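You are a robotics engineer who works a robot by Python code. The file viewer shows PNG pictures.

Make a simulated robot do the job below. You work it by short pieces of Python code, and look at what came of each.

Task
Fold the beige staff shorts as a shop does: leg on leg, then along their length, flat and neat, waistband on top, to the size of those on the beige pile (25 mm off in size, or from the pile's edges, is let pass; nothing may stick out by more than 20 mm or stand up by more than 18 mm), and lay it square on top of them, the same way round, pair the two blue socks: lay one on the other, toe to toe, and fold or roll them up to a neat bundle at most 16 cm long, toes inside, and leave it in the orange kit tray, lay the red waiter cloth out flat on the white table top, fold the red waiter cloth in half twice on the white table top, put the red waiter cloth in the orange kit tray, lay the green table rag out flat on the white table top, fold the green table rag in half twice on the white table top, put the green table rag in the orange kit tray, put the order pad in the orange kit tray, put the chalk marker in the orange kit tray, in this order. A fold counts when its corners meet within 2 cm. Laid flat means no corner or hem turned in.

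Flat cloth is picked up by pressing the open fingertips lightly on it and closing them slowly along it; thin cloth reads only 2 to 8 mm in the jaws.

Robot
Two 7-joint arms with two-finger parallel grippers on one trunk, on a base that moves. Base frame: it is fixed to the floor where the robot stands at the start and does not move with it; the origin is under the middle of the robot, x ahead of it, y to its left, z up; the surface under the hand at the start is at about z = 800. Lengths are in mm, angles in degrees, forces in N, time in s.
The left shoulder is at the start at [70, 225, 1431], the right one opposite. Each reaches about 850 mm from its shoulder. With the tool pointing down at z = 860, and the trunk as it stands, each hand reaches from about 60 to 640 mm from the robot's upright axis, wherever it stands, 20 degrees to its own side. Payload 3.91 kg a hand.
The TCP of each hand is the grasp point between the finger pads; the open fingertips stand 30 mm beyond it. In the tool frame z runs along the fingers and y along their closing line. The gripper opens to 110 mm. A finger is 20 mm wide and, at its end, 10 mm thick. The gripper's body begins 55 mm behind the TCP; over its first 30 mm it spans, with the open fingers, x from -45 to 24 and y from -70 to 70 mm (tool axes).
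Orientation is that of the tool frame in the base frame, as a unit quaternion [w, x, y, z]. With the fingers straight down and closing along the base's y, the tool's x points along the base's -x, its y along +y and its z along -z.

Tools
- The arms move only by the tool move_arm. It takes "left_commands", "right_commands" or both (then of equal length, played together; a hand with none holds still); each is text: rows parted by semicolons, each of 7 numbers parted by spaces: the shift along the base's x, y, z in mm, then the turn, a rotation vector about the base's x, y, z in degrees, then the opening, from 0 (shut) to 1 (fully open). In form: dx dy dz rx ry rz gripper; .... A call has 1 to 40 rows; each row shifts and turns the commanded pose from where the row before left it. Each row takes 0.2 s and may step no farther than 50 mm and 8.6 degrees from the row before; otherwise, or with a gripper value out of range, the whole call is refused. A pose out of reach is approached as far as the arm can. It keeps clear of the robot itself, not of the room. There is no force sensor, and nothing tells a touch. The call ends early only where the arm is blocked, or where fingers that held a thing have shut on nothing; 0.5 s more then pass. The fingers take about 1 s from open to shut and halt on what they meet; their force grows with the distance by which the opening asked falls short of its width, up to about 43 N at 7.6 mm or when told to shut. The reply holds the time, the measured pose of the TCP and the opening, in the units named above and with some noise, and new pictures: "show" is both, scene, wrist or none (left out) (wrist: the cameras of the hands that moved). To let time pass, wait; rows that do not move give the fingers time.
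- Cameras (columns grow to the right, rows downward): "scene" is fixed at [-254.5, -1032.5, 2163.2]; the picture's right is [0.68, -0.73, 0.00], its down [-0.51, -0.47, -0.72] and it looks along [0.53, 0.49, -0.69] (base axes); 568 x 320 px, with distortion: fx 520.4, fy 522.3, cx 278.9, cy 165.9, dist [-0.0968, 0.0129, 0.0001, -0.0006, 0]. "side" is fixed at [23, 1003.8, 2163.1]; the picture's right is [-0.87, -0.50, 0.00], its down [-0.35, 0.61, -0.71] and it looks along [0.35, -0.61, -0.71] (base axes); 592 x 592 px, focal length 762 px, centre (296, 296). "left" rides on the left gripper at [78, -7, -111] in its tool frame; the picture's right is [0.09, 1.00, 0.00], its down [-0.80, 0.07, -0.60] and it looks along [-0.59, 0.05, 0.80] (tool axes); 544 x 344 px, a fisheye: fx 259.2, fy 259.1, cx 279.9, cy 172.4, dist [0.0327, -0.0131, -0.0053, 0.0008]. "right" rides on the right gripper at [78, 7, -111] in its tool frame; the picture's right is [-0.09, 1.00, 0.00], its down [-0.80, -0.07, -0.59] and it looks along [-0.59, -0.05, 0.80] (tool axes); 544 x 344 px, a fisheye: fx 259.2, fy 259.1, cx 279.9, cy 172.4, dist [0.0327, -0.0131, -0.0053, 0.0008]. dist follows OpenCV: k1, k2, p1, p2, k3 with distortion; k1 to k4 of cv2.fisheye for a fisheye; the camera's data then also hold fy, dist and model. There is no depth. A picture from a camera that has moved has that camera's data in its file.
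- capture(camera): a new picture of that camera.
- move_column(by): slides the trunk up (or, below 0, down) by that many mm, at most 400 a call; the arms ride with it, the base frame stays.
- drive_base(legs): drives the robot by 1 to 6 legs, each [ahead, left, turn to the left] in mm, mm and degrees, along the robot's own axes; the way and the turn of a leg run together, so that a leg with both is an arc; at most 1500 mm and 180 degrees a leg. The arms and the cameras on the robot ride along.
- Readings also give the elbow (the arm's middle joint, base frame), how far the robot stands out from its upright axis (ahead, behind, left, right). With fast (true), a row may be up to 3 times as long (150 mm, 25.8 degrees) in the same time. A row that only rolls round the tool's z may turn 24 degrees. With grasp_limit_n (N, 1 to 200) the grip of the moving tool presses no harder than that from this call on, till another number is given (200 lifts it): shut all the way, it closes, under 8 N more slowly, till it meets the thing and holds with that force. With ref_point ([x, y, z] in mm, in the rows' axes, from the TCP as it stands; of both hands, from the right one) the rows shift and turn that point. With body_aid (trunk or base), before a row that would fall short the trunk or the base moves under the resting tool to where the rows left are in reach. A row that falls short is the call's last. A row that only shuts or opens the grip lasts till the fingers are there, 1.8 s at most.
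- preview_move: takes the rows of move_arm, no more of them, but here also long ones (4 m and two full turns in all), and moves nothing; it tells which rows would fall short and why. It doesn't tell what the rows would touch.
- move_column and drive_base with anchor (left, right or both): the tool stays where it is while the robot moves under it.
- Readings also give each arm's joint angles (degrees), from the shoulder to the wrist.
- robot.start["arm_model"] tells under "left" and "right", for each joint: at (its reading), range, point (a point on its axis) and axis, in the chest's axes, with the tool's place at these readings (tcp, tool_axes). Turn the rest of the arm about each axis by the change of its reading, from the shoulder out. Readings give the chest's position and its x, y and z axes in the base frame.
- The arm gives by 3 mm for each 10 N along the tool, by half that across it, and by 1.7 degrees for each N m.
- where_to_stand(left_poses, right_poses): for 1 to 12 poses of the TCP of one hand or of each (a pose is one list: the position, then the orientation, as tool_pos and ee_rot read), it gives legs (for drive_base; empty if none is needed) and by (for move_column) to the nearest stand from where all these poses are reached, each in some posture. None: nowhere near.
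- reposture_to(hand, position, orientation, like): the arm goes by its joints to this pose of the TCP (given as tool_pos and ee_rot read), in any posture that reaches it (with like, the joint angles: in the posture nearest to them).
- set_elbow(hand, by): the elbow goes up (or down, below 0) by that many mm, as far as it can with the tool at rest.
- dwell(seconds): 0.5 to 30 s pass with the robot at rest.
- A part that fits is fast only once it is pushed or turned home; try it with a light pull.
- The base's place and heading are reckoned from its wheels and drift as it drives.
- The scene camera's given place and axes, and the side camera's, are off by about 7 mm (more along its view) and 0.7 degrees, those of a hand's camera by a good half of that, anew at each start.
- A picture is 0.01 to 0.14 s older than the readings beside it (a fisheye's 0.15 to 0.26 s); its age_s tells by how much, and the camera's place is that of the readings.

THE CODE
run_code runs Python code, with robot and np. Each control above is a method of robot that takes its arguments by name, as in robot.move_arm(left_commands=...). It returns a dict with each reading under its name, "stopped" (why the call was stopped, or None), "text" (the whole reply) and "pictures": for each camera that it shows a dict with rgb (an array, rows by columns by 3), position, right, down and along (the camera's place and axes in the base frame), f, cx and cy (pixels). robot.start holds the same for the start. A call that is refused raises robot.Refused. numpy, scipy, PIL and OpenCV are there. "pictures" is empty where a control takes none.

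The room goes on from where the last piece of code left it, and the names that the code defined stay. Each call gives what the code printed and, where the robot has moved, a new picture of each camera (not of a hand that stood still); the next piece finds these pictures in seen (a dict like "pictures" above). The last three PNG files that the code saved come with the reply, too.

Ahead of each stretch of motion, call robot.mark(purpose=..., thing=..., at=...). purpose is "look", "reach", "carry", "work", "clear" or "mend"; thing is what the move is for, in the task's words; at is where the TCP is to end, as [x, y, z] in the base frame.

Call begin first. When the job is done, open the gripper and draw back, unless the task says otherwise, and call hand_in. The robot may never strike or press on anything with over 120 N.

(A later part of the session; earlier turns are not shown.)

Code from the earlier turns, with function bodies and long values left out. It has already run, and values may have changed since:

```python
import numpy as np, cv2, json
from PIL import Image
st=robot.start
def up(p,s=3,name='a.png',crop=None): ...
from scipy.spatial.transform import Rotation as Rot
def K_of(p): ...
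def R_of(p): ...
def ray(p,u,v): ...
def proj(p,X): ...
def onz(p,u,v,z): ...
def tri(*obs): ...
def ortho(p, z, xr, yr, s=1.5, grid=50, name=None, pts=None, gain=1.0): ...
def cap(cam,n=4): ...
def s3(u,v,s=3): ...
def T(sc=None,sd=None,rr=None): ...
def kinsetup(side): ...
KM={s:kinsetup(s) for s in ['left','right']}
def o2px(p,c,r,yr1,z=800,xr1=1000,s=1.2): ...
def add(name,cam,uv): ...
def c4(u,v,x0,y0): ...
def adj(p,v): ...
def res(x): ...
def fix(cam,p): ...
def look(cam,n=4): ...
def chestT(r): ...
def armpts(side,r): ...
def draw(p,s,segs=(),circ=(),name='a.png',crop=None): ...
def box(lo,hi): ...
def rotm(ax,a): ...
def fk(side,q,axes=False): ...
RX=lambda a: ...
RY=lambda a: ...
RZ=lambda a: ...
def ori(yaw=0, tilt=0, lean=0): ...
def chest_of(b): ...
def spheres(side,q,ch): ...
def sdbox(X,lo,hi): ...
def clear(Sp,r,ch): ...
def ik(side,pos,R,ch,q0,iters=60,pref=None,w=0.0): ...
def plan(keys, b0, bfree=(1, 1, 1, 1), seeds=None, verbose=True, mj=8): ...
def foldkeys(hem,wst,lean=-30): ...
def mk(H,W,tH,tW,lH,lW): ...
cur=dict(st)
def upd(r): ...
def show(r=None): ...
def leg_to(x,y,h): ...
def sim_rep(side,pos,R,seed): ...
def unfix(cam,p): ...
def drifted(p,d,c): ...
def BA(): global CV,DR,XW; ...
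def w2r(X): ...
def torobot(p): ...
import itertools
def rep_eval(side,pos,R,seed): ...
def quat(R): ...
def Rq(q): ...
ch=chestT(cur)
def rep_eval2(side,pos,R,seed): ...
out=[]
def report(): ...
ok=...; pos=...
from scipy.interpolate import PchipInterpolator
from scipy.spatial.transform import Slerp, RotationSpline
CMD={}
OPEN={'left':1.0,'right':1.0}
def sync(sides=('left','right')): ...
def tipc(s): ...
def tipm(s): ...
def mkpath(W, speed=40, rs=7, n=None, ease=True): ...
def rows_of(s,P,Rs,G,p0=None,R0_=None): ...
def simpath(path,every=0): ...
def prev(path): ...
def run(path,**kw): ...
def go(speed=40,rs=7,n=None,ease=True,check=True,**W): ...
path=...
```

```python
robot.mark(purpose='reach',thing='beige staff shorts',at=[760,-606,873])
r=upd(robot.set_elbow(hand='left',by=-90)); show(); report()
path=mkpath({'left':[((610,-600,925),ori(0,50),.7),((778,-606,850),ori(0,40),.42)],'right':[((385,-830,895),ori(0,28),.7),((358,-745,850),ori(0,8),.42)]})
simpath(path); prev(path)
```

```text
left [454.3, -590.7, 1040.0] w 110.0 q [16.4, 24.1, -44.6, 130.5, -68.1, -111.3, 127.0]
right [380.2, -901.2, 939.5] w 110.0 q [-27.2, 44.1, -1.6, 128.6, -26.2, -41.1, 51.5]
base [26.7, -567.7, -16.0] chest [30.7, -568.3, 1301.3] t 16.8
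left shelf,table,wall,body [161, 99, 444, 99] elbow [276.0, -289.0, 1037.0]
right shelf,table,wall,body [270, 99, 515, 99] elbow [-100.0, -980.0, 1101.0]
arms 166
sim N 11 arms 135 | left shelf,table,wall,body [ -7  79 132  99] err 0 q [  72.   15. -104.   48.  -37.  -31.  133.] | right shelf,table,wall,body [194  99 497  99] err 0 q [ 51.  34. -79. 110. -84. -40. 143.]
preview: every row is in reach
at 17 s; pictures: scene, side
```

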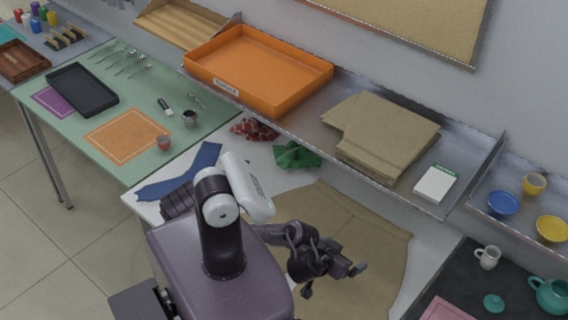

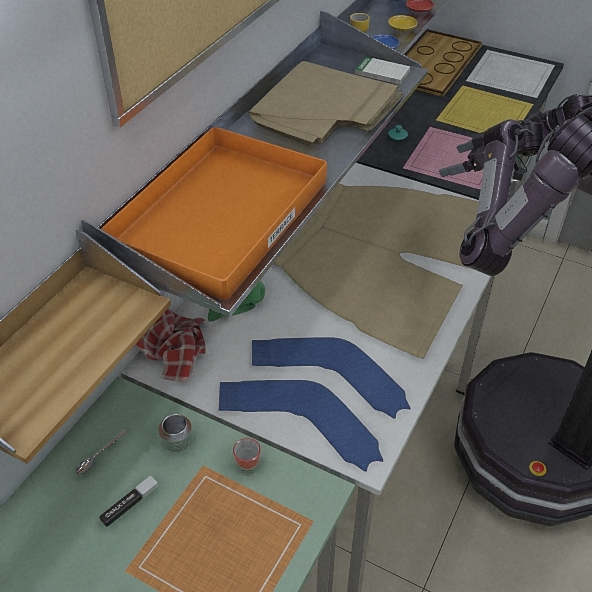

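```python
def go(speed=40,rs=7,n=None,ease=True,check=True,**W):
    kw={k:W.pop(k) for k in list(W) if k not in('left','right')}
    path=mkpath(W,speed,rs,n,ease)
    if check:
        r=robot.preview_move(**{s+'_commands':rows_of(s,*[x[:40] for x in path[s]]) for s in path})
        if 'every row is in reach' not in r['text']: simpath(path); raise RuntimeError(r['text'])
    return run(path,**kw)
path=mkpath({'left':[((600,-600,930),ori(0,50),.7),((700,-603,875),ori(0,44),.42)],'right':[((385,-830,895),ori(0,28),.7),((358,-745,850),ori(0,10),.42)]})
simpath(path); r=run(path); report(); print(cur['chest position'])
```

```text
sim N 9 arms 127 | left shelf,table,wall,body [ 20  94 213  99] err 0 q [  73.   26. -103.   77.  -41.  -49.  143.] | right shelf,table,wall,body [201  99 504  99] err 0 q [ 48.  35. -76. 111. -84. -44. 142.]
EXTRA {"left joints allow a turn about the tool's z of": [350.0, -180.0], "right joints allow a turn about the tool's z of": [30.0, -340.0]}
left tip [ 700.6 -602.7  874.4] err [ 0.4  0.4 -0.7] w 46.6 q [67, 29, -95, 80, -39, -54, 134]
right tip [ 356.5 -744.5  849.3] err [-1.5  0.5 -0.7] w 46.0 q [49, 35, -78, 113, -84, -44, 144]
left shelf,table,wall,body [25, 94, 216, 99] elbow [433.0, -313.0, 1194.0]
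right shelf,table,wall,body [205, 99, 508, 99] elbow [179.0, -1006.0, 1135.0]
arms 147
[33.8, -567.7, 1301.1]
at 20 s; pictures: scene, right, left, side
```

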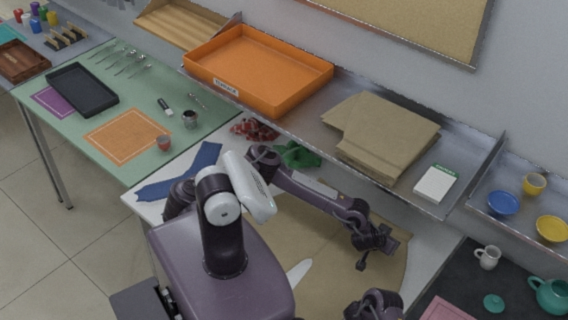

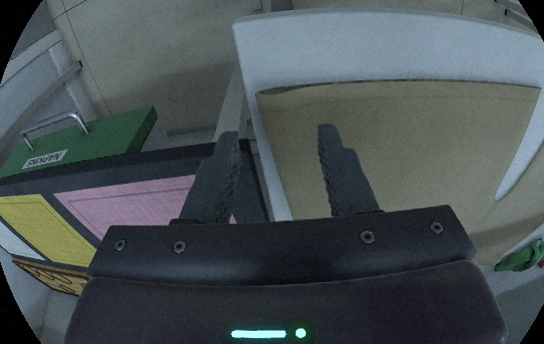

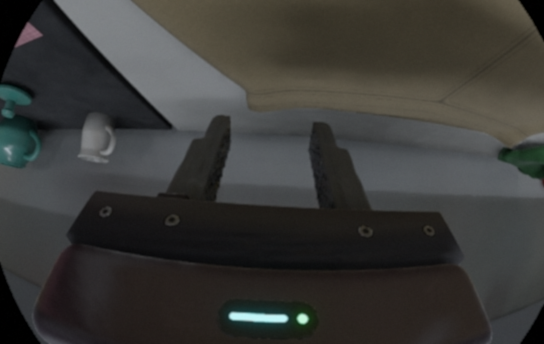

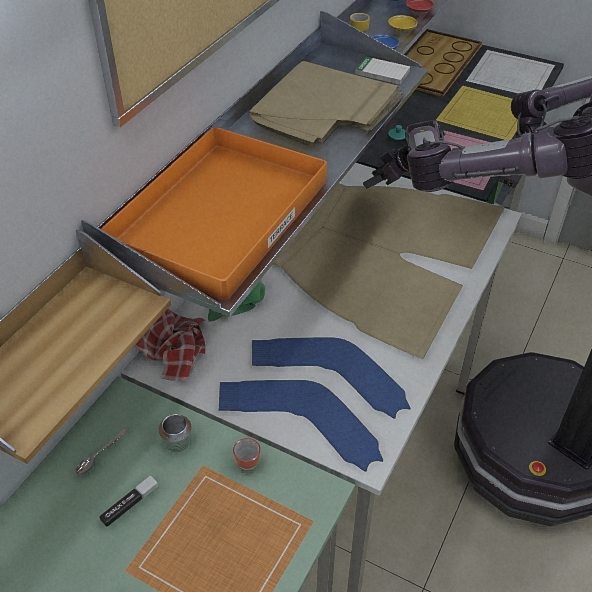

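```python
P2={c:look(c) for c in ['left','right']}
up(P2['right'],3,'a.png'); up(P2['left'],3,'b.png')
a=ortho(P2['right'],805,(260,460),(-820,-600),4,grid=20); b=ortho(P2['left'],805,(700,900),(-700,-400),4,grid=20,gain=1.5)
Image.fromarray(np.hstack([a,b])).save('c.png')
def elbow_to(side,q,ch,z):
    q=np.array(q,float); P,t,R=fk(side,q); c,Rc=ch; rng=KM[side][5]
    for _ in range(200):
        P,t2,R2,A=fk(side,q,True); ez=(Rc@P[3]+c)[2]
        if abs(ez-z)<3: break
        J=np.vstack([np.cross(A,t2-P).T,200*A.T]); nv=np.linalg.svd(J)[2][-1]
        g=(Rc@np.cross(A[:3],P[3]-P[:3]).T)[2]@nv[:3]
        qn=q+np.sign(g*(z-ez))*nv*1.5
        if (qn<rng[:,0]).any() or (qn>rng[:,1]).any(): break
        q,_e=ik(side,Rc@t+c,Rc@R,ch,qn)
    return q
def simseq(q,ch,W,start,tag=''):
    # W: side-> list of (tip,R); start: side->(tip,R)
    q=dict(q); mn={s:np.full(4,999.) for s in W}; ar=999; em={s:0 for s in W}; mj={s:99 for s in W}; last=dict(start)
    for k in range(len(next(iter(W.values())))):
        for f in np.linspace(0,1,6)[1:]:
            sp={}
            for s in W:
                t=np.array(last[s][0])*(1-f)+np.array(W[s][k][0])*f; R=Slerp([0,1],Rot.from_matrix([last[s][1],W[s][k][1]]))(f).as_matrix()
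                q[s],e=ik(s,t-30*R[:,2],R,ch,q[s]); em[s]=max(em[s],e); rng=KM[s][5]; mj[s]=min(mj[s],(q[s]-rng[:,0]).min(),(rng[:,1]-q[s]).min())
                Sp,r,_,_=spheres(s,q[s],ch); sp[s]=(Sp,r); mn[s]=np.minimum(mn[s],[c.min() for c in clear(Sp,r,ch)])
            if len(sp)==2:
                (A,ra),(B,rb)=sp['left'],sp['right']; ar=min(ar,(np.linalg.norm(A[:,None]-B[None],axis=2)-ra[:,None]-rb[None]).min())
        last={s:W[s][k] for s in W}
    print(tag,'arms',int(ar),*[f"| {s} {mn[s].astype(int)} err {em[s]:.0f} mj {mj[s]:.0f} q {q[s].round(0)}" for s in W])
    return q,last
ch=chestT(cur)
bA=np.array(cur['robot x, y, heading']); bB=np.array([28,-290,-23.])
def ride(p,R,bA,bB):
    Rz=RZ(bB[2]-bA[2]); return Rz@(np.array(p)-np.r_[bA[:2],0])+np.r_[bB[:2],0],Rz@R
for zl,zr in [(1080,1135),(1080,1050),(1040,1020)]:
    q={'left':elbow_to('left',cur['left_joint angles'],ch,zl),'right':elbow_to('right',cur['right_joint angles'],ch,zr)}
    print(zl,zr,q['left'].round(0),q['right'].round(0))
    start={s:(tipc(s),CMD[s][1]) for s in q}
    q,last=simseq(q,ch,{'left':[((792,-612,802),ori(0,40)),((792,-590,860),ori(0,45)),((792,-540,905),ori(0,52))],'right':[((358,-745,802),ori(0,10)),((355,-690,890),ori(0,15)),((352,-600,970),ori(0,25))]},start,'A')
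    last={s:ride(*last[s],bA,bB) for s in last}; chB=ride(*ch,bA,bB); print([last[s][0].round(0) for s in last])
    q,last=simseq(q,chB,{'left':[((790,-300,860),ori(0,45,-10)),((788,-262,815),ori(0,40,-20))],'right':[((346,-250,900),ori(0,15)),((342,-152,815),ori(0,10))]},last,'B')
```

```text
1080 1135 [ 35.  27. -57.  83.  -4. -65.  75.] [ 49.  35. -78. 113. -84. -44. 144.]
A arms 158 | left [ 44  31 118  99] err 0 mj 30 q [ 41.  31. -56.  73.  -3. -52.  72.] | right [202  76 504  79] err 40 mj 0 q [ 73.  15. -91. 123. -84. -40. 172.]
[array([ 791., -357.,  905.]), array([ 347., -362.,  970.])]
B arms 54 | left [ 46  41 122  99] err 0 mj 54 q [ 28.  35. -36.  65. -19. -29.  85.] | right [210  90 503 -15] err 37 mj 0 q [ 23. -23. -74.  65. -66. -81. 119.]
1080 1050 [ 35.  27. -57.  83.  -4. -65.  75.] [ 49.  35. -78. 113. -84. -44. 144.]
A arms 158 | left [ 44  31 118  99] err 0 mj 30 q [ 41.  31. -56.  73.  -3. -52.  72.] | right [202  76 504  79] err 40 mj 0 q [ 73.  15. -91. 123. -84. -40. 172.]
[array([ 791., -357.,  905.]), array([ 347., -362.,  970.])]
B arms 54 | left [ 46  41 122  99] err 0 mj 54 q [ 28.  35. -36.  65. -19. -29.  85.] | right [210  90 503 -15] err 37 mj 0 q [ 23. -23. -74.  65. -66. -81. 119.]
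1040 1020 [ 24.  17. -44.  82.  20. -63.  40.] [ 49.  35. -78. 113. -84. -44. 144.]
A arms 121 | left [ 54  31 118  91] err 0 mj 24 q [ 29.  19. -35.  72.  12. -51.  40.] | right [202  76 504  79] err 40 mj 0 q [ 73.  15. -91. 123. -84. -40. 172.]
[array([ 791., -357.,  905.]), array([ 347., -362.,  970.])]
B arms -27 | left [ 59  41 122  99] err 0 mj 40 q [ 19.  17.  -5.  65. -16. -37.  52.] | right [210  90 503 -15] err 37 mj 0 q [ 23. -23. -74.  65. -66. -81. 119.]
at 20 s; pictures: a.png, b.png
```

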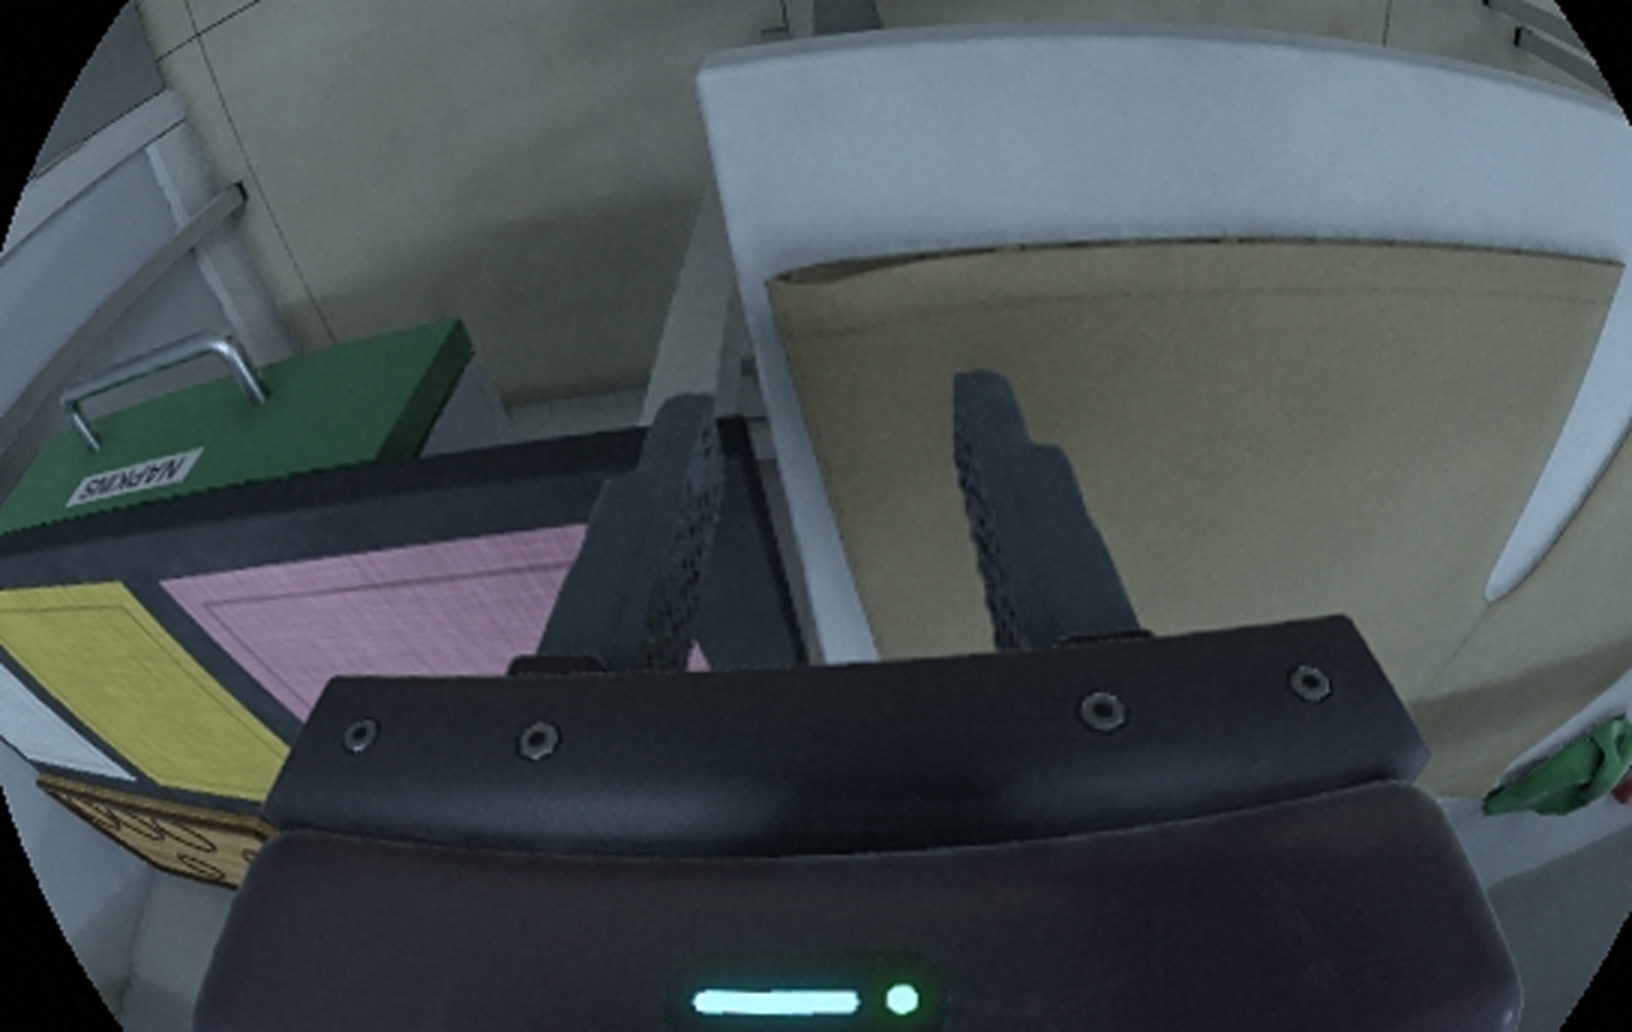

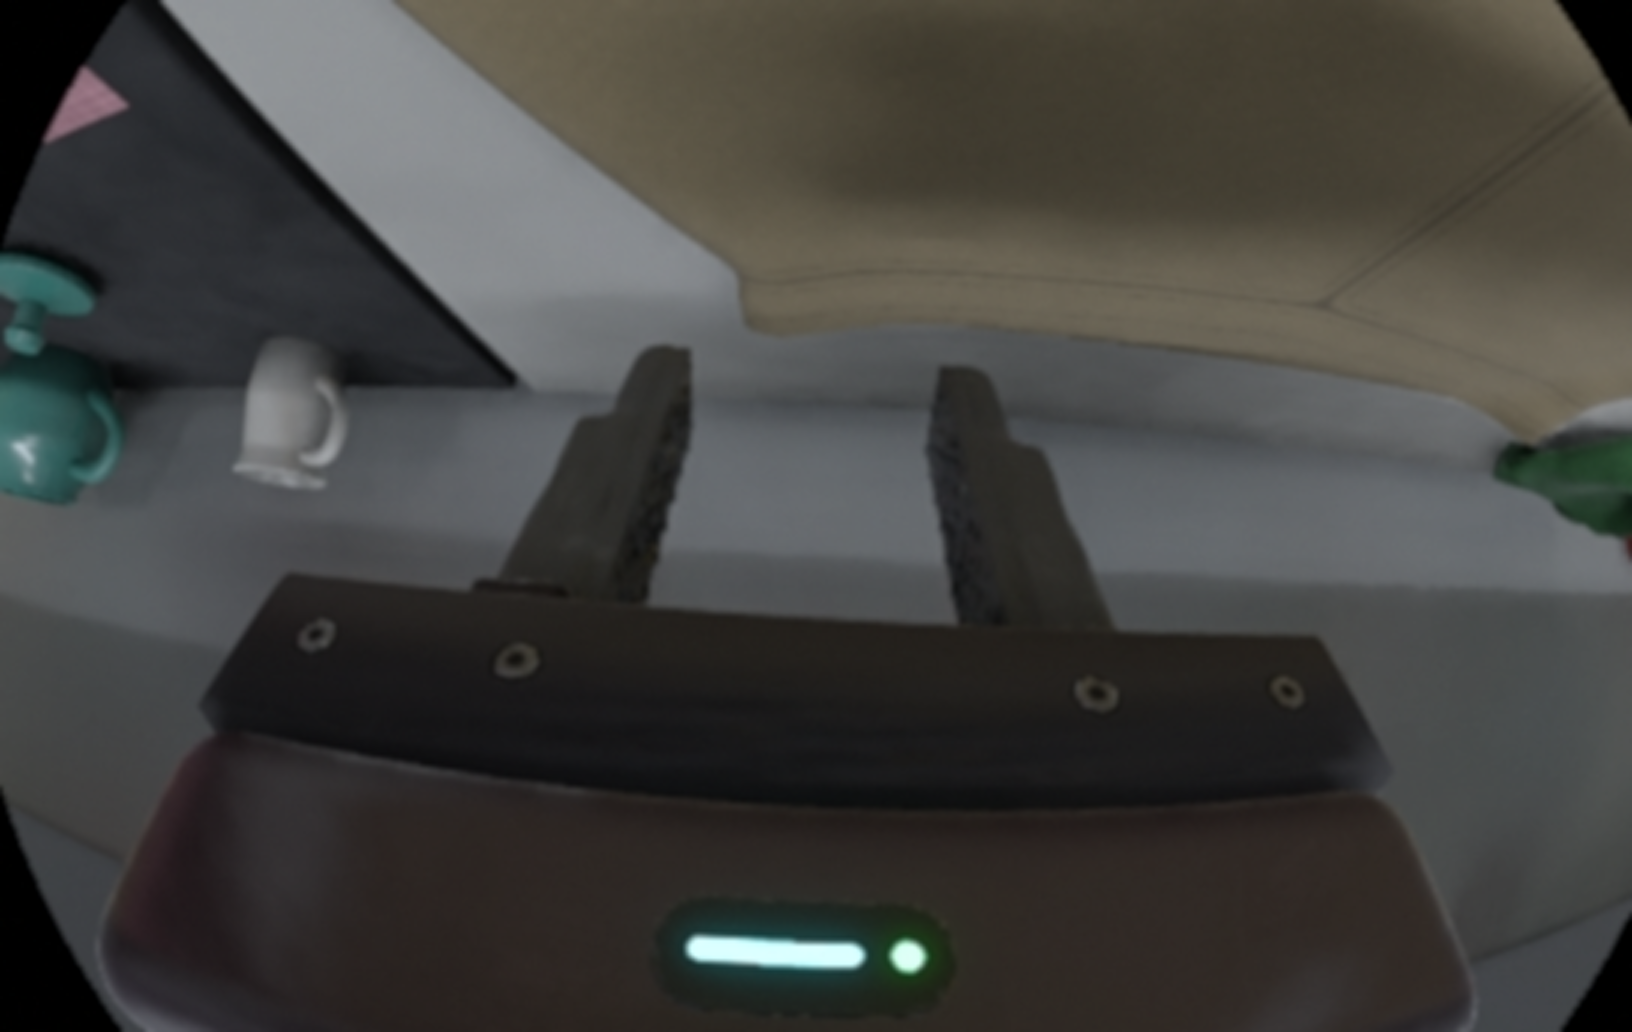

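```python
show(); print(OPEN, tipc('left'), tipc('right'))
def elbow_to(side,q,ch,z):
    rng=KM[side][5]; q=np.clip(np.array(q,float),rng[:,0],rng[:,1]); P,t,R=fk(side,q); c,Rc=ch
    for _ in range(200):
        P,t2,R2,A=fk(side,q,True); ez=(Rc@P[3]+c)[2]
        if abs(ez-z)<3: break
        J=np.vstack([np.cross(A,t2-P).T,200*A.T]); nv=np.linalg.svd(J)[2][-1]
        g=(Rc@np.cross(A[:3],P[3]-P[:3]).T)[2]@nv[:3]
        qn=q+np.sign(g*(z-ez))*nv*1.5
        if (qn<rng[:,0]-.01).any() or (qn>rng[:,1]+.01).any(): print('limit',qn.round(1),ez); break
        q,_e=ik(side,Rc@t+c,Rc@R,ch,qn)
    return q
ch=chestT(cur)
for z in (1100,1050,1020): print(elbow_to('right',cur['right_joint angles'],ch,z).round(0))
R=CMD['right'][1]
for sd_ in ([0,10,-20,110,0,-90,0],[10,20,-45,110,-30,-85,60]):
    q,e=ik('right',CMD['right'][0],R,ch,sd_); print(q.round(0),e,spheres('right',q,ch)[0][3].round(0))
a=ortho(P2['right'],805,(260,460),(-820,-600),4,grid=20); b=ortho(P2['left'],805,(700,900),(-700,-475),4,grid=20,gain=1.5)
Image.fromarray(np.hstack([a,b])).save('c.png')
```

```text
left [679.6, -602.6, 895.9] w 46.6 q [67.1, 29.2, -94.9, 79.5, -38.6, -53.7, 134.5]
right [351.3, -744.5, 878.8] w 46.0 q [48.7, 35.3, -77.5, 112.8, -83.7, -43.8, 143.8]
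base [26.7, -567.7, -15.9] chest [33.8, -567.7, 1301.1] t 20.1
{'left': 0.42, 'right': 0.42} [ 700. -603.  875.] [ 358. -745.  850.]
limit [ 47.9  35.2 -76.5 112.7 -84.3 -44.2 143.6] 1135.5958020971225
[ 49.  35. -78. 113. -84. -44. 144.]
limit [ 47.9  35.2 -76.5 112.7 -84.3 -44.2 143.6] 1135.5958020971225
[ 49.  35. -78. 113. -84. -44. 144.]
limit [ 47.9  35.2 -76.5 112.7 -84.3 -44.2 143.6] 1135.5958020971225
[ 49.  35. -78. 113. -84. -44. 144.]
[-13.  11. -29. 119.   5. -93.  10.] 0.001164270227086091 [ -25. -831. 1009.]
[-14.   1. -15. 117. -40. -94.  39.] 0.0010814594090581553 [ -19. -785. 1006.]
at 20 s; pictures: c.png
```

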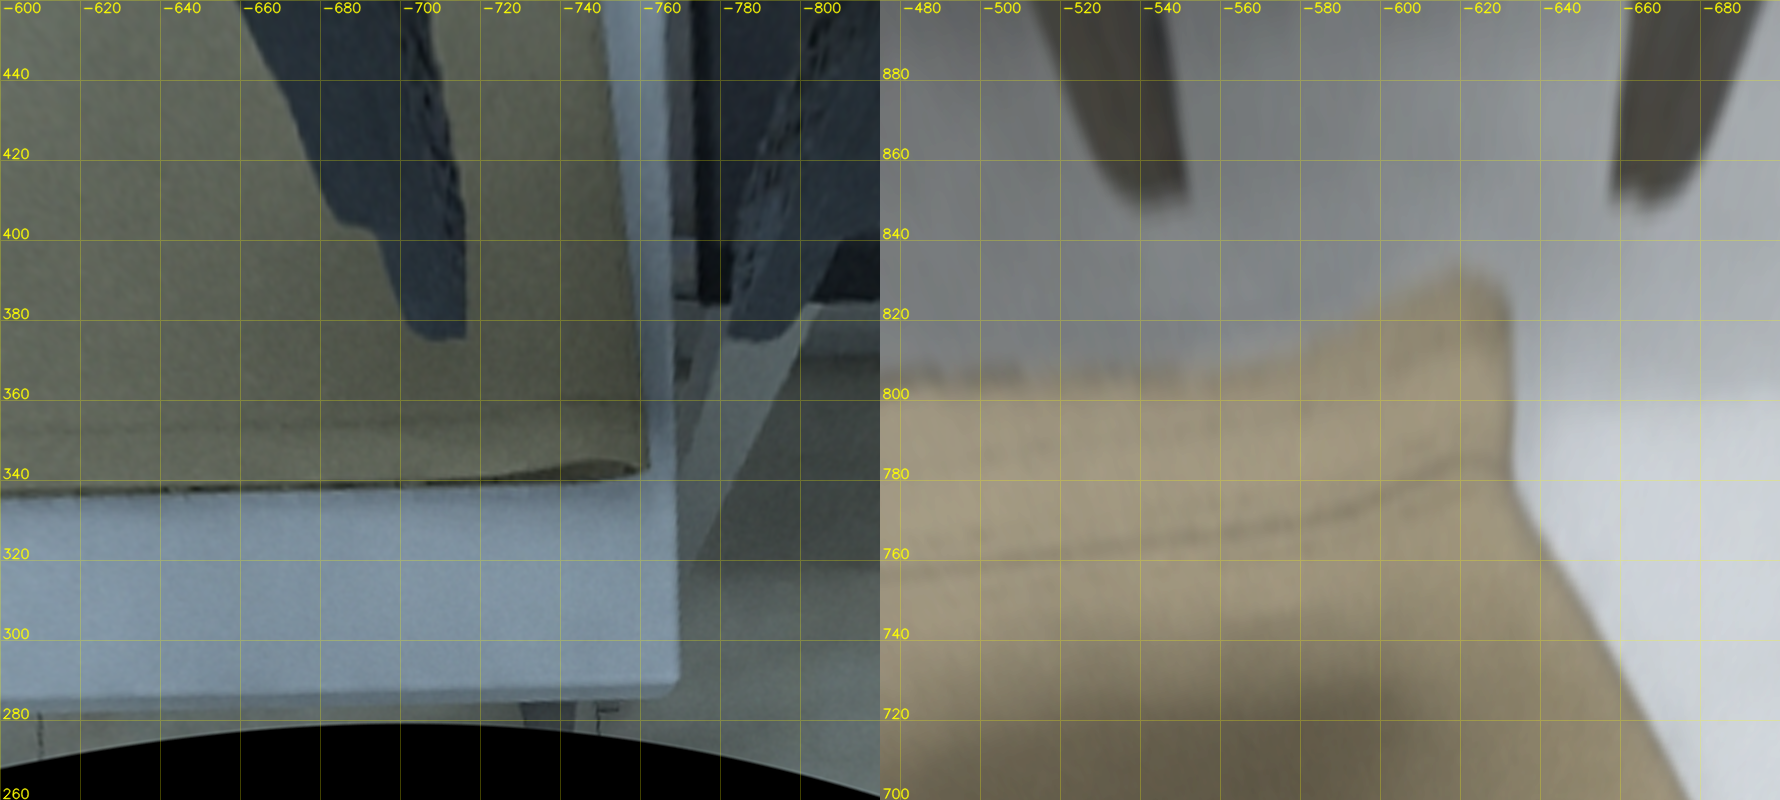

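```python
q0=np.array(cur['right_joint angles'])
for tilt,lean in [(0,0),(5,0),(15,0),(20,0),(30,0),(10,-6),(10,6),(10,12)]:
    R=ori(0,tilt,lean); q,e=ik('right',np.array([358,-745,850])-30*R[:,2],R,ch,q0)
    print(tilt,lean,q.round(0),round(e,1),'->',elbow_to('right',q,ch,1030).round(0))
R=ori(0,10)
for tip,sd_ in [((358,-745,850),[0,20,-45,119,-10,-85,40]),((358,-745,870),[-13,11,-29,119,5,-93,10])]:
    q1,e=ik('right',np.array(tip)-30*R[:,2],R,ch,sd_); print(q1.round(0))
    for f in np.linspace(0,1,7):
        Sp,r,t,Rr_=spheres('right',q0+(q1-q0)*f,ch); print('  ',(t+30*Rr_[:,2]).round(0),Rr_[:,2].round(2),[int(c.min()) for c in clear(Sp,r,ch)])
```

```text
limit [ 60.8  30.8 -86.9 104.6 -84.2 -27.2 145.8] 1174.6276620904491
0 0 [ 62.  31. -88. 105. -84. -27. 146.] 0.1 -> [ 62.  31. -88. 105. -84. -27. 146.]
limit [ 54.8  33.1 -81.7 108.3 -84.5 -35.4 144.7] 1155.5087061880708
5 0 [ 56.  33. -83. 108. -84. -35. 145.] 0.0 -> [ 56.  33. -83. 108. -84. -35. 145.]
limit [ 34.2  35.6 -63.4 114.5 -84.5 -55.  134.7] 1098.5240638170894
15 0 [ 47.  38. -78. 116. -77. -49. 139.] 0.0 -> [ 35.  36. -64. 115. -84. -55. 135.]
20 0 [ 45.  42. -80. 119. -69. -54. 134.] 0.0 -> [  4.  27. -34. 118. -77. -73. 103.]
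30 0 [ 47.  50. -94. 125. -32. -62. 110.] 0.0 -> [-24.  19. -36. 125.  27. -64.  -4.]
limit [ 61.4  29.4 -92.2 110.5 -84.3 -40.6 154.2] 1174.0270075760823
10 -6 [ 63.  29. -94. 111. -83. -40. 155.] 0.2 -> [ 62.  29. -93. 111. -84. -40. 154.]
limit [ 32.3  36.6 -57.4 112.2 -84.3 -45.7 129.7] 1097.7448752809003
10 6 [ 46.  41. -74. 114. -75. -39. 134.] 0.1 -> [ 33.  37. -58. 112. -84. -45. 130.]
limit [ 20.2  35.2 -42.1 112.  -84.3 -44.9 118.9] 1071.7659047285092
10 12 [ 44.  46. -72. 114. -68. -33. 127.] 0.0 -> [ 21.  36. -43. 112. -84. -44. 119.]
[-14.   7. -23. 119. -15. -93.  23.]
   [ 354. -743.  851.] [ 0.18 -0.   -0.98] [205, 99, 508, 99]
   [ 384. -664.  869.] [ 0.32  0.17 -0.93] [216, 99, 497, 99]
   [ 413. -622.  896.] [ 0.45  0.24 -0.86] [221, 99, 479, 99]
   [ 436. -619.  916.] [ 0.52  0.21 -0.83] [201, 99, 466, 99]
   [ 442. -650.  914.] [ 0.51  0.13 -0.85] [197, 99, 461, 89]
   [ 418. -698.  889.] [ 0.4   0.03 -0.92] [216, 99, 476, 67]
   [ 358. -745.  850.] [ 0.17 -0.   -0.98] [241, 99, 512, 50]
[-12.  11. -29. 122.   5. -96.  10.]
   [ 354. -743.  851.] [ 0.18 -0.   -0.98] [205, 99, 508, 99]
   [ 389. -661.  871.] [ 0.35  0.17 -0.92] [220, 99, 495, 99]
   [ 422. -621.  902.] [ 0.49  0.23 -0.84] [216, 99, 476, 99]
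   [ 445. -623.  925.] [ 0.57  0.18 -0.8 ] [194, 99, 460, 99]
   [ 448. -658.  926.] [ 0.55  0.08 -0.83] [189, 99, 456, 86]
   [ 420. -705.  904.] [ 0.41 -0.   -0.91] [208, 99, 476, 63]
   [ 358. -745.  870.] [ 0.17 -0.   -0.98] [237, 99, 512, 45]
at 20 s; pictures: none, as the robot has not moved
```

```python
def trial(qr,bB,oA,oB,zl=1075,hz=970,hy=-600):
    q={'left':elbow_to('left',cur['left_joint angles'],ch,zl),'right':np.array(qr,float)}
    start={s:(tipc(s),CMD[s][1]) for s in q}
    q,last=simseq(q,ch,{'left':[((792,-612,802),ori(0,40)),((792,-590,860),ori(0,45)),((792,-540,905),ori(0,52))],'right':[((358,-742,802),ori(0,10)),((355,-690,890),oA[0]),((352,hy,hz),oA[1])]},start,'A')
    last={s:ride(*last[s],bA,bB) for s in last}; chB=ride(*ch,bA,bB); print([last[s][0].round(0) for s in last])
    q,last=simseq(q,chB,{'left':[((790,-300,860),ori(0,45,-8)),((788,-262,815),ori(0,40,-15))],'right':[((346,-250,900),oB[0]),((342,-152,815),oB[1])]},last,'B')
qd=ik('right',CMD['right'][0],CMD['right'][1],ch,[-14,7,-23,119,-15,-93,23])[0]
trial(qd,np.array([28,-290,-23.]),[ori(0,15),ori(0,25)],[ori(0,15),ori(0,10)])
trial(qd,np.array([35,-260,-26.]),[ori(0,15),ori(0,25)],[ori(0,18),ori(0,15)])
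trial(q0,np.array([28,-290,-23.]),[ori(0,20,10),ori(0,30,20)],[ori(0,25,15),ori(0,20,10)])
trial(q0,np.array([35,-260,-26.]),[ori(-10,20,10),ori(-20,30,20)],[ori(-15,25,15),ori(-10,20,10)])
```

```text
A arms 149 | left [ 47  31 118  99] err 0 mj 30 q [ 40.  30. -53.  73.  -2. -53.  69.] | right [244  76 512  28] err 0 mj 11 q [  10.   13.  -61.  128.  -13. -104.   60.]
[array([ 791., -357.,  905.]), array([ 347., -362.,  970.])]
B arms 44 | left [ 48  42 122  99] err 0 mj 53 q [ 28.  33. -34.  65. -18. -35.  80.] | right [251  89 528  -9] err 0 mj 7 q [ 12. -16. -77.  76. -10. -89.  65.]
A arms 149 | left [ 47  31 118  99] err 0 mj 30 q [ 40.  30. -53.  73.  -2. -53.  69.] | right [244  76 512  28] err 0 mj 11 q [  10.   13.  -61.  128.  -13. -104.   60.]
[array([ 793., -367.,  905.]), array([ 350., -349.,  970.])]
B arms 76 | left [ 47  42 122  99] err 0 mj 53 q [ 26.  34. -34.  68. -16. -38.  82.] | right [248  88 538   9] err 0 mj 12 q [ 15. -10. -83.  84. -11. -87.  68.]
A arms 163 | left [ 47  31 118  99] err 0 mj 30 q [ 40.  30. -53.  73.  -2. -53.  69.] | right [202  76 504  59] err 0 mj 3 q [ 47.  26. -74. 132. -79. -58. 161.]
[array([ 791., -357.,  905.]), array([ 347., -362.,  970.])]
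B arms 86 | left [ 48  42 122  99] err 0 mj 53 q [ 28.  33. -34.  65. -18. -35.  80.] | right [257  76 547  39] err 0 mj 5 q [ 42. -14. -98.  80. -57. -60. 141.]
A arms 163 | left [ 47  31 118  99] err 0 mj 30 q [ 40.  30. -53.  73.  -2. -53.  69.] | right [202  76 504  28] err 19 mj 0 q [ -0.   6. -44. 129. -82. -97. 135.]
[array([ 793., -367.,  905.]), array([ 350., -349.,  970.])]
B arms 95 | left [ 47  42 122  99] err 0 mj 53 q [ 26.  34. -34.  68. -16. -38.  82.] | right [254  76 543  24] err 0 mj 0 q [ 37. -12. -95.  83. -58. -68. 144.]
at 20 s; pictures: none, as the robot has not moved
```

```python
def tipat(x,y,z,R,w=0):
    # tip centre such that the lowest edge of the fingertips is at (x,y,z)
    c=R[:,0]*10*np.sign(-R[2,0]) if abs(R[2,0])>0.05 else np.zeros(3)
    return np.array([x,y,z])-c
robot.mark(purpose='reach',thing='beige staff shorts',at=[778,-614,833])
r=upd(robot.set_elbow(hand='left',by=-118)); report()
RL=ori(0,40); RR=ori(0,10)
tL=tipat(789,-614,803,RL); tR=tipat(352,-742,803,RR)
path=mkpath({'left':[(tL+[-14,0,32],RL,.39),(tL,RL,.39)],'right':[(tR+[0,0,25],RR,.37),(tR,RR,.37)]},speed=[35,12])
simpath(path); r=run(path); report()
```

```text
left shelf,table,wall,body [72, 95, 215, 99] elbow [345.0, -303.0, 1076.0]
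right shelf,table,wall,body [206, 99, 508, 99] elbow [179.0, -1006.0, 1136.0]
arms 149
sim N 7 arms 166 | left shelf,table,wall,body [ 60  39 113  99] err 0 q [ 48.   6. -51.  34.  -6. -43.  65.] | right shelf,table,wall,body [200  79 501  99] err 0 q [ 45.  35. -80. 105. -72. -46. 132.]
EXTRA {"left joints allow a turn about the tool's z of": [330.0, -150.0], "right joints allow a turn about the tool's z of": [40.0, -340.0]}
left tip [ 798.  -614.4  809.3] err [ 1.2 -0.4 -0.2] w 43.7 q [47, 7, -50, 37, -6, -44, 66]
right tip [ 360.4 -742.   804.6] err [-1.3  0.  -0.1] w 40.7 q [52, 35, -88, 107, -70, -43, 137]
left shelf,table,wall,body [77, 40, 115, 99] elbow [383.0, -410.0, 1106.0]
right shelf,table,wall,body [212, 81, 508, 99] elbow [187.0, -1006.0, 1141.0]
arms 201
at 24 s; pictures: scene, right, left, side
```

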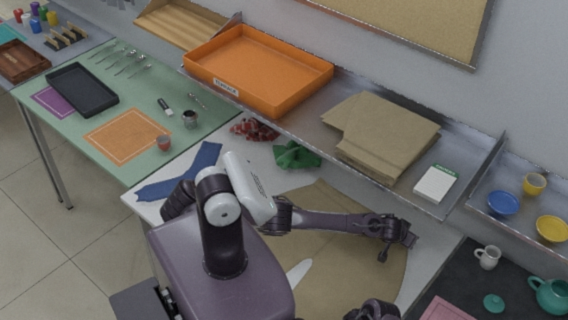

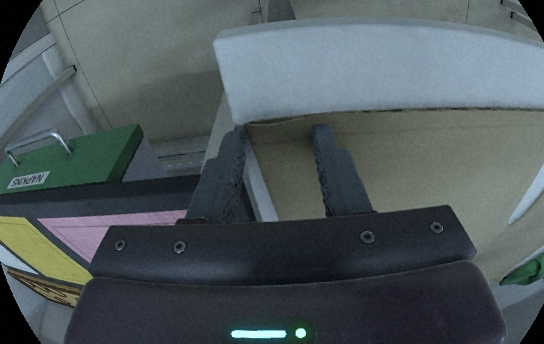

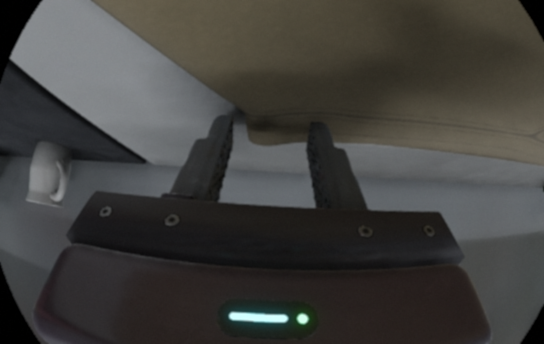

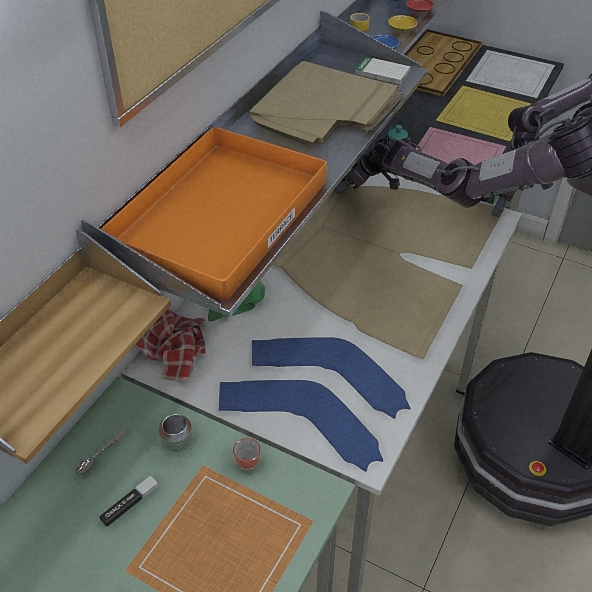

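```python
P3={c:look(c) for c in ['left','right']}
up(P3['right'],8,'a.png',crop=(195,20,395,170)); up(P2['right'],8,'b.png',crop=(215,5,415,155)); up(P3['left'],8,'c.png',crop=(180,80,380,190))
```

```text
at 24 s; pictures: a.png, b.png, c.png
```

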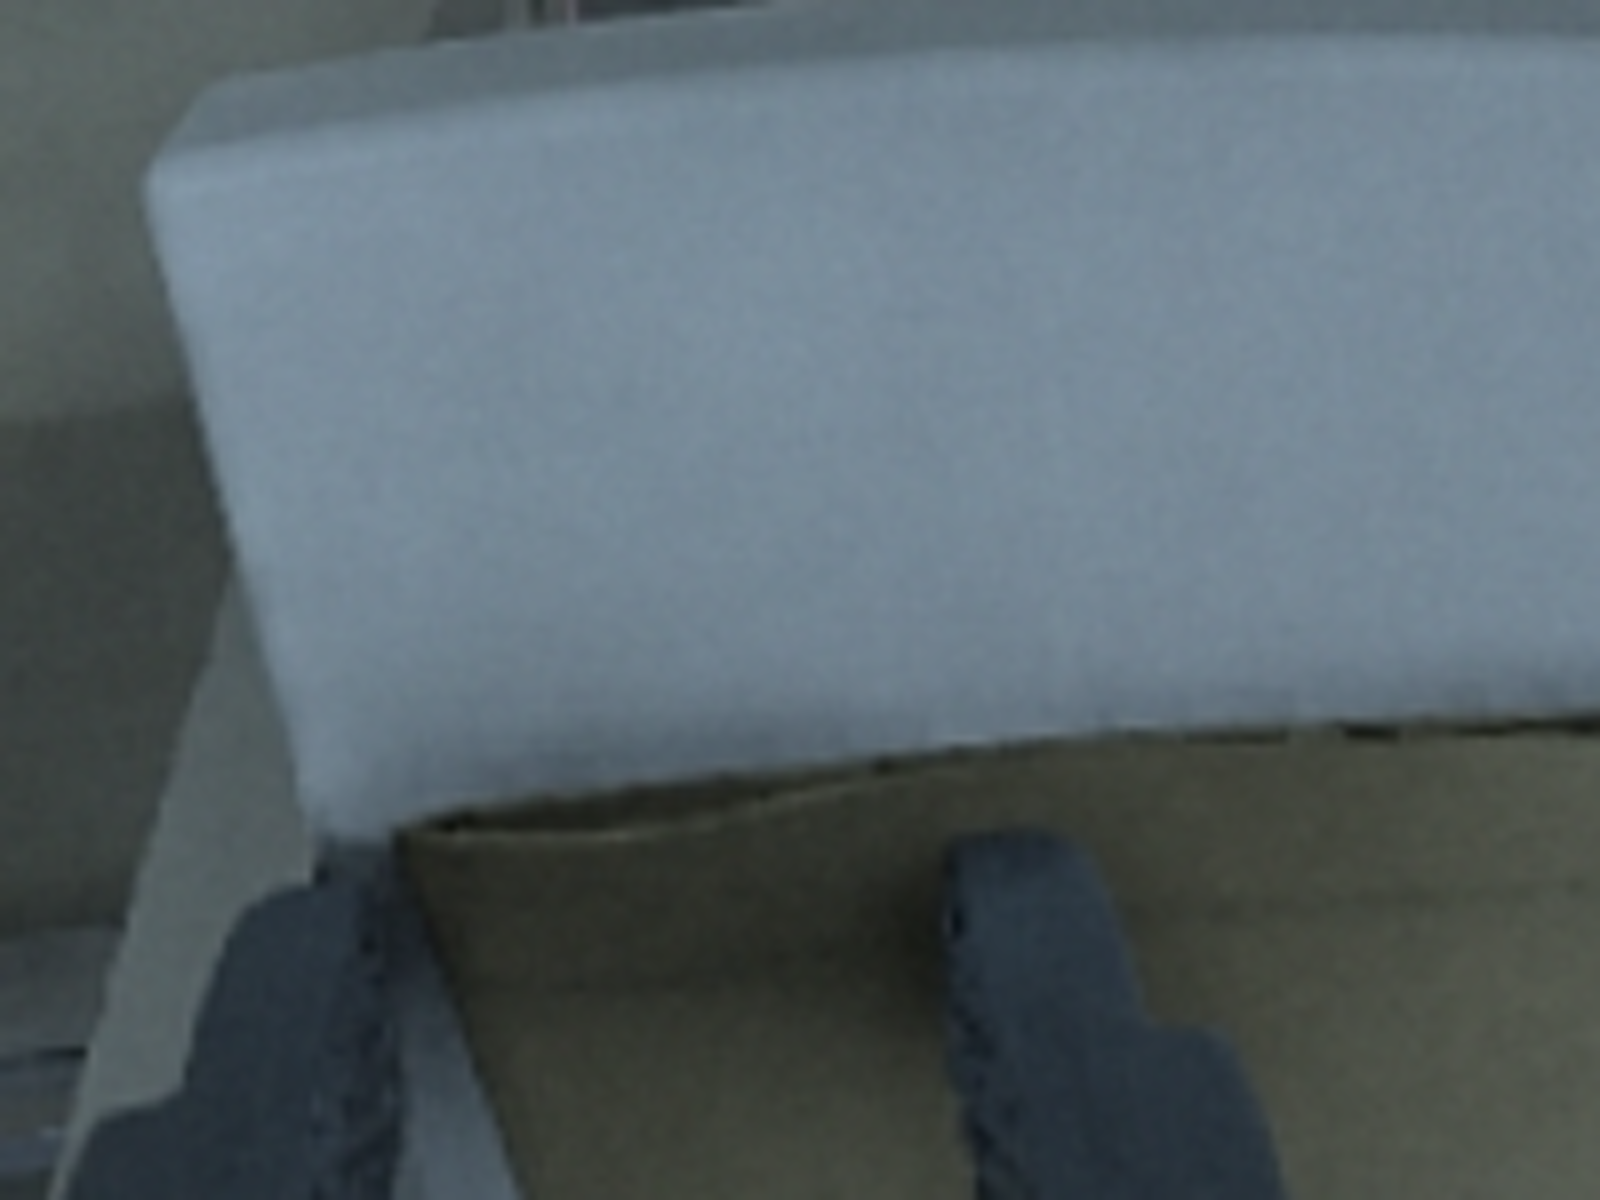

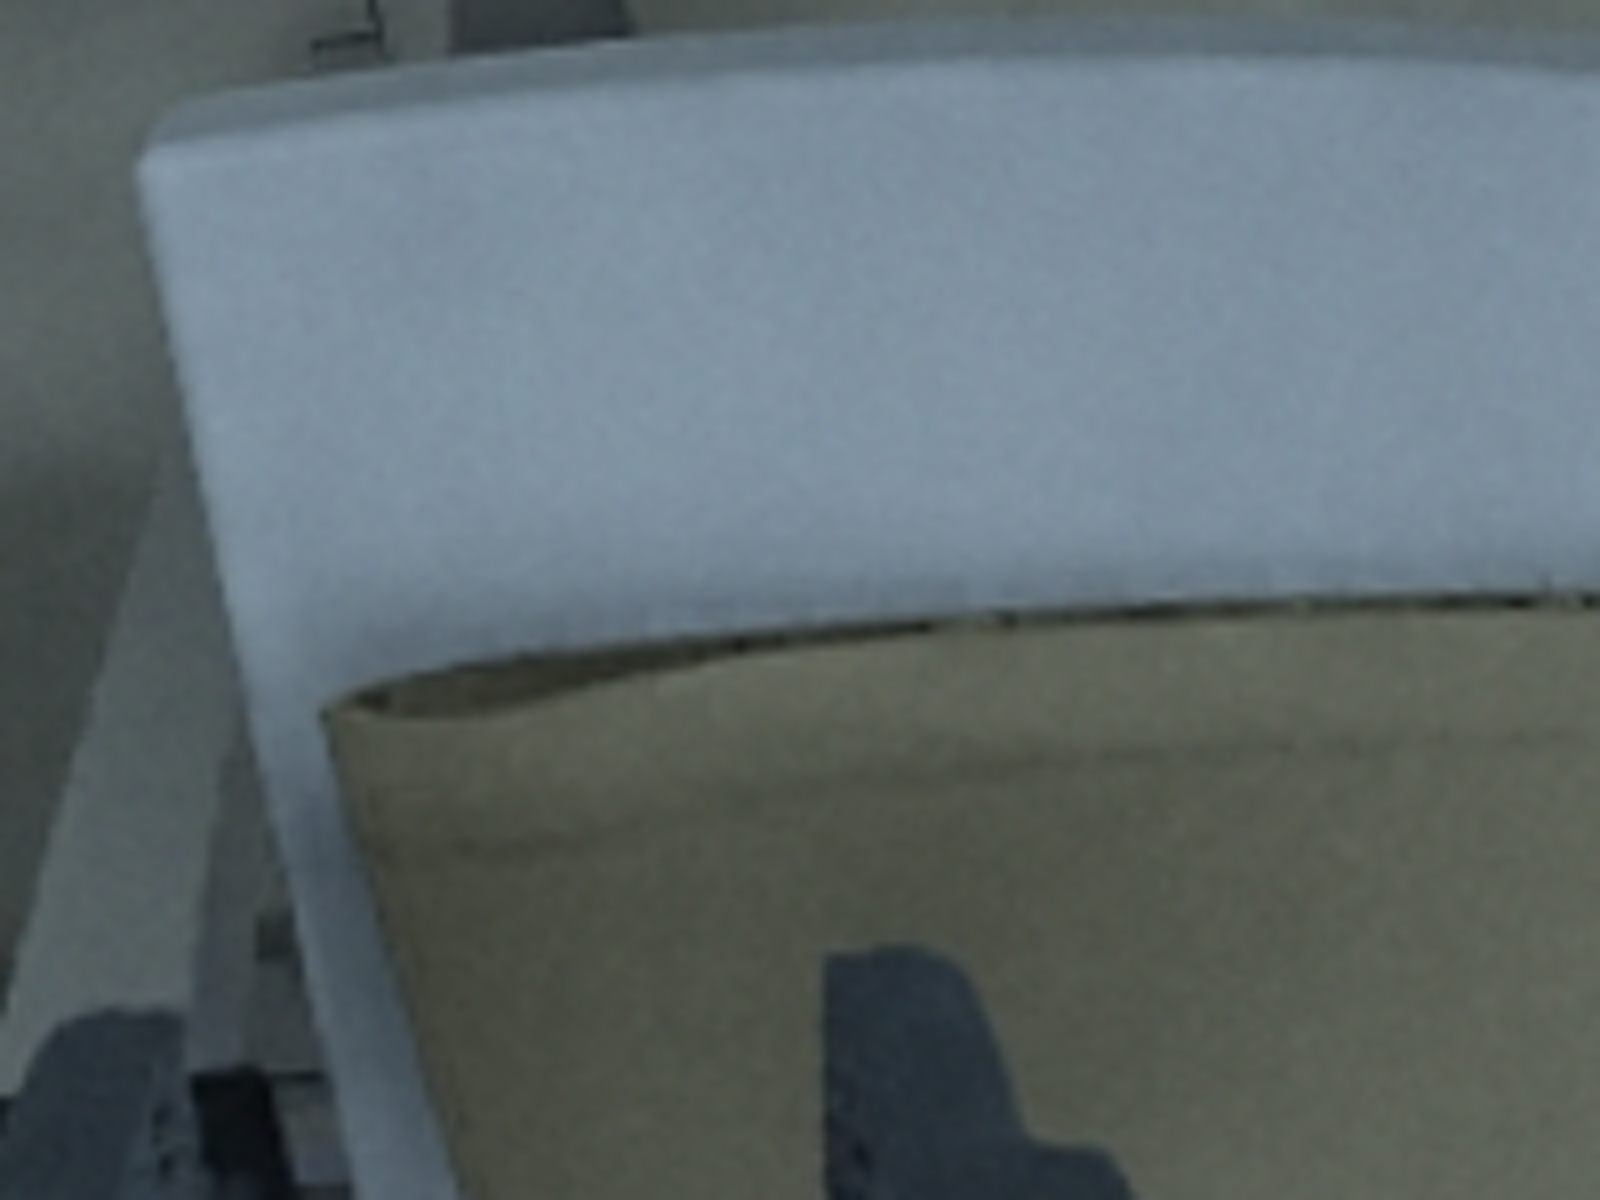

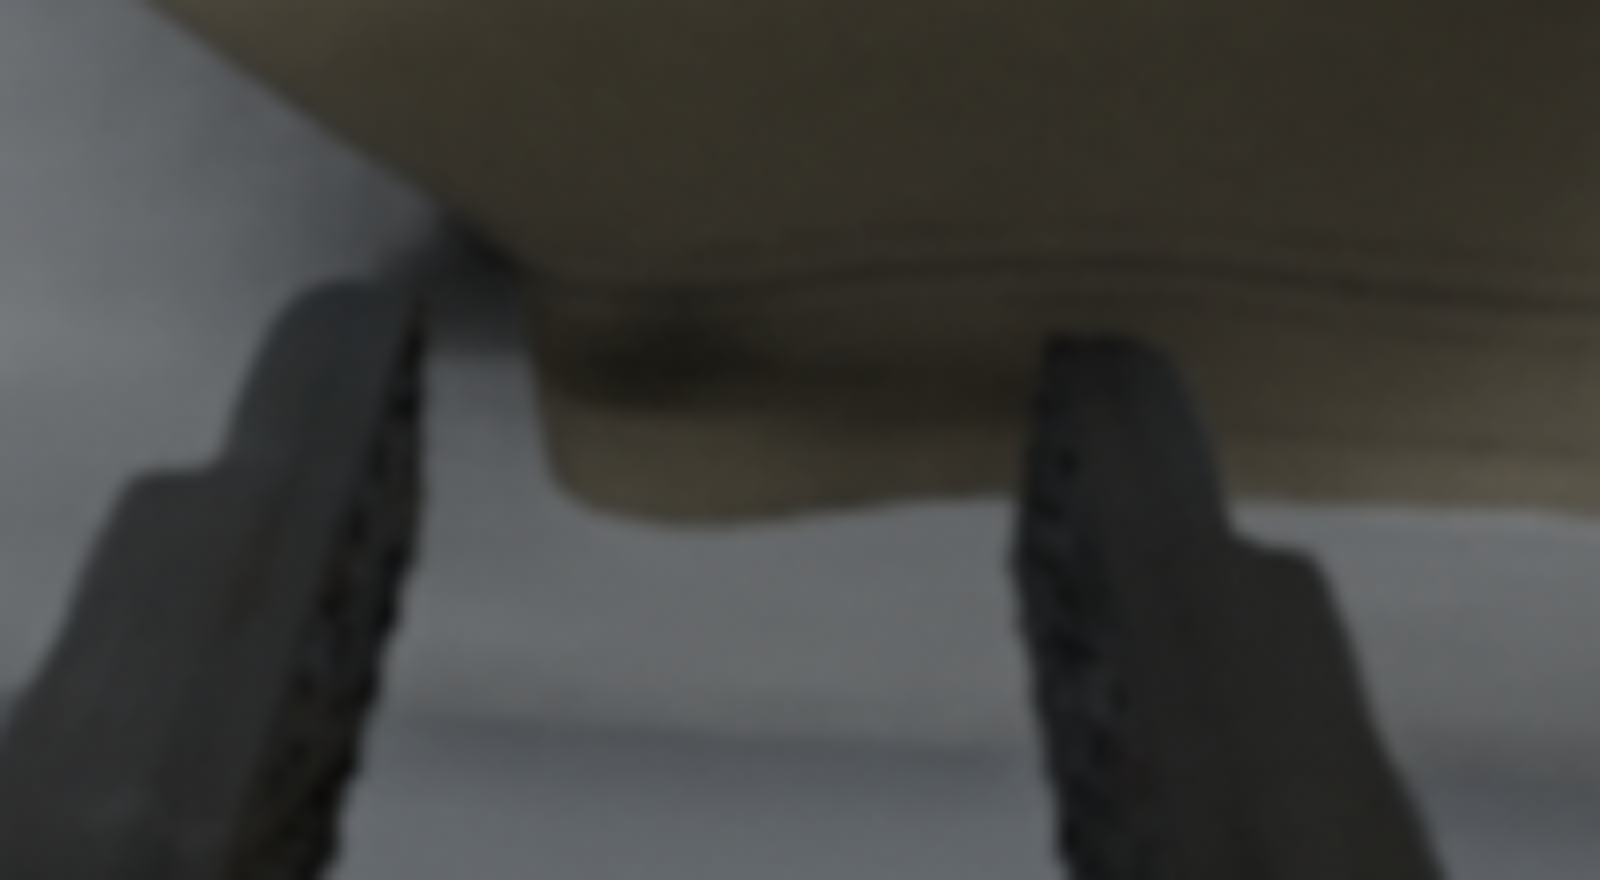

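```python
def c8(u,v,x0,y0,s=8): return ((u+.5)/s-.5+x0,(v+.5)/s-.5+y0)
print(tri((P3['right'],*c8(148,178,195,20)),(P2['right'],*c8(138,162,215,5))))
r=go(left=[(tL-[0,0,3.5],)],right=[(tR-[0,0,3.5],)],n=2)
def meas(n=5):
    rs=[robot.capture(camera='side') for _ in range(n)]
    for s in('left','right'):
        if s+'_tool_pos' in rs[0]: print(s,(np.mean([r[s+'_tool_pos'] for r in rs],0)-CMD[s][0]).round(1))
meas()
```

```text
(array([ 290.2, -768.9,  807.1]), [0.5, 0.5])
EXTRA {"left joints allow a turn about the tool's z of": [330.0, -160.0], "right joints allow a turn about the tool's z of": [40.0, -340.0]}
left tip [ 797.7 -614.5  808.9] err [ 0.9 -0.6  2.9] w 43.7 q [47, 7, -51, 36, -5, -44, 65]
right tip [ 360.5 -741.5  803.8] err [-1.2  0.4  2.6] w 40.5 q [52, 35, -88, 106, -70, -43, 136]
at 24 s; pictures: scene, side
```

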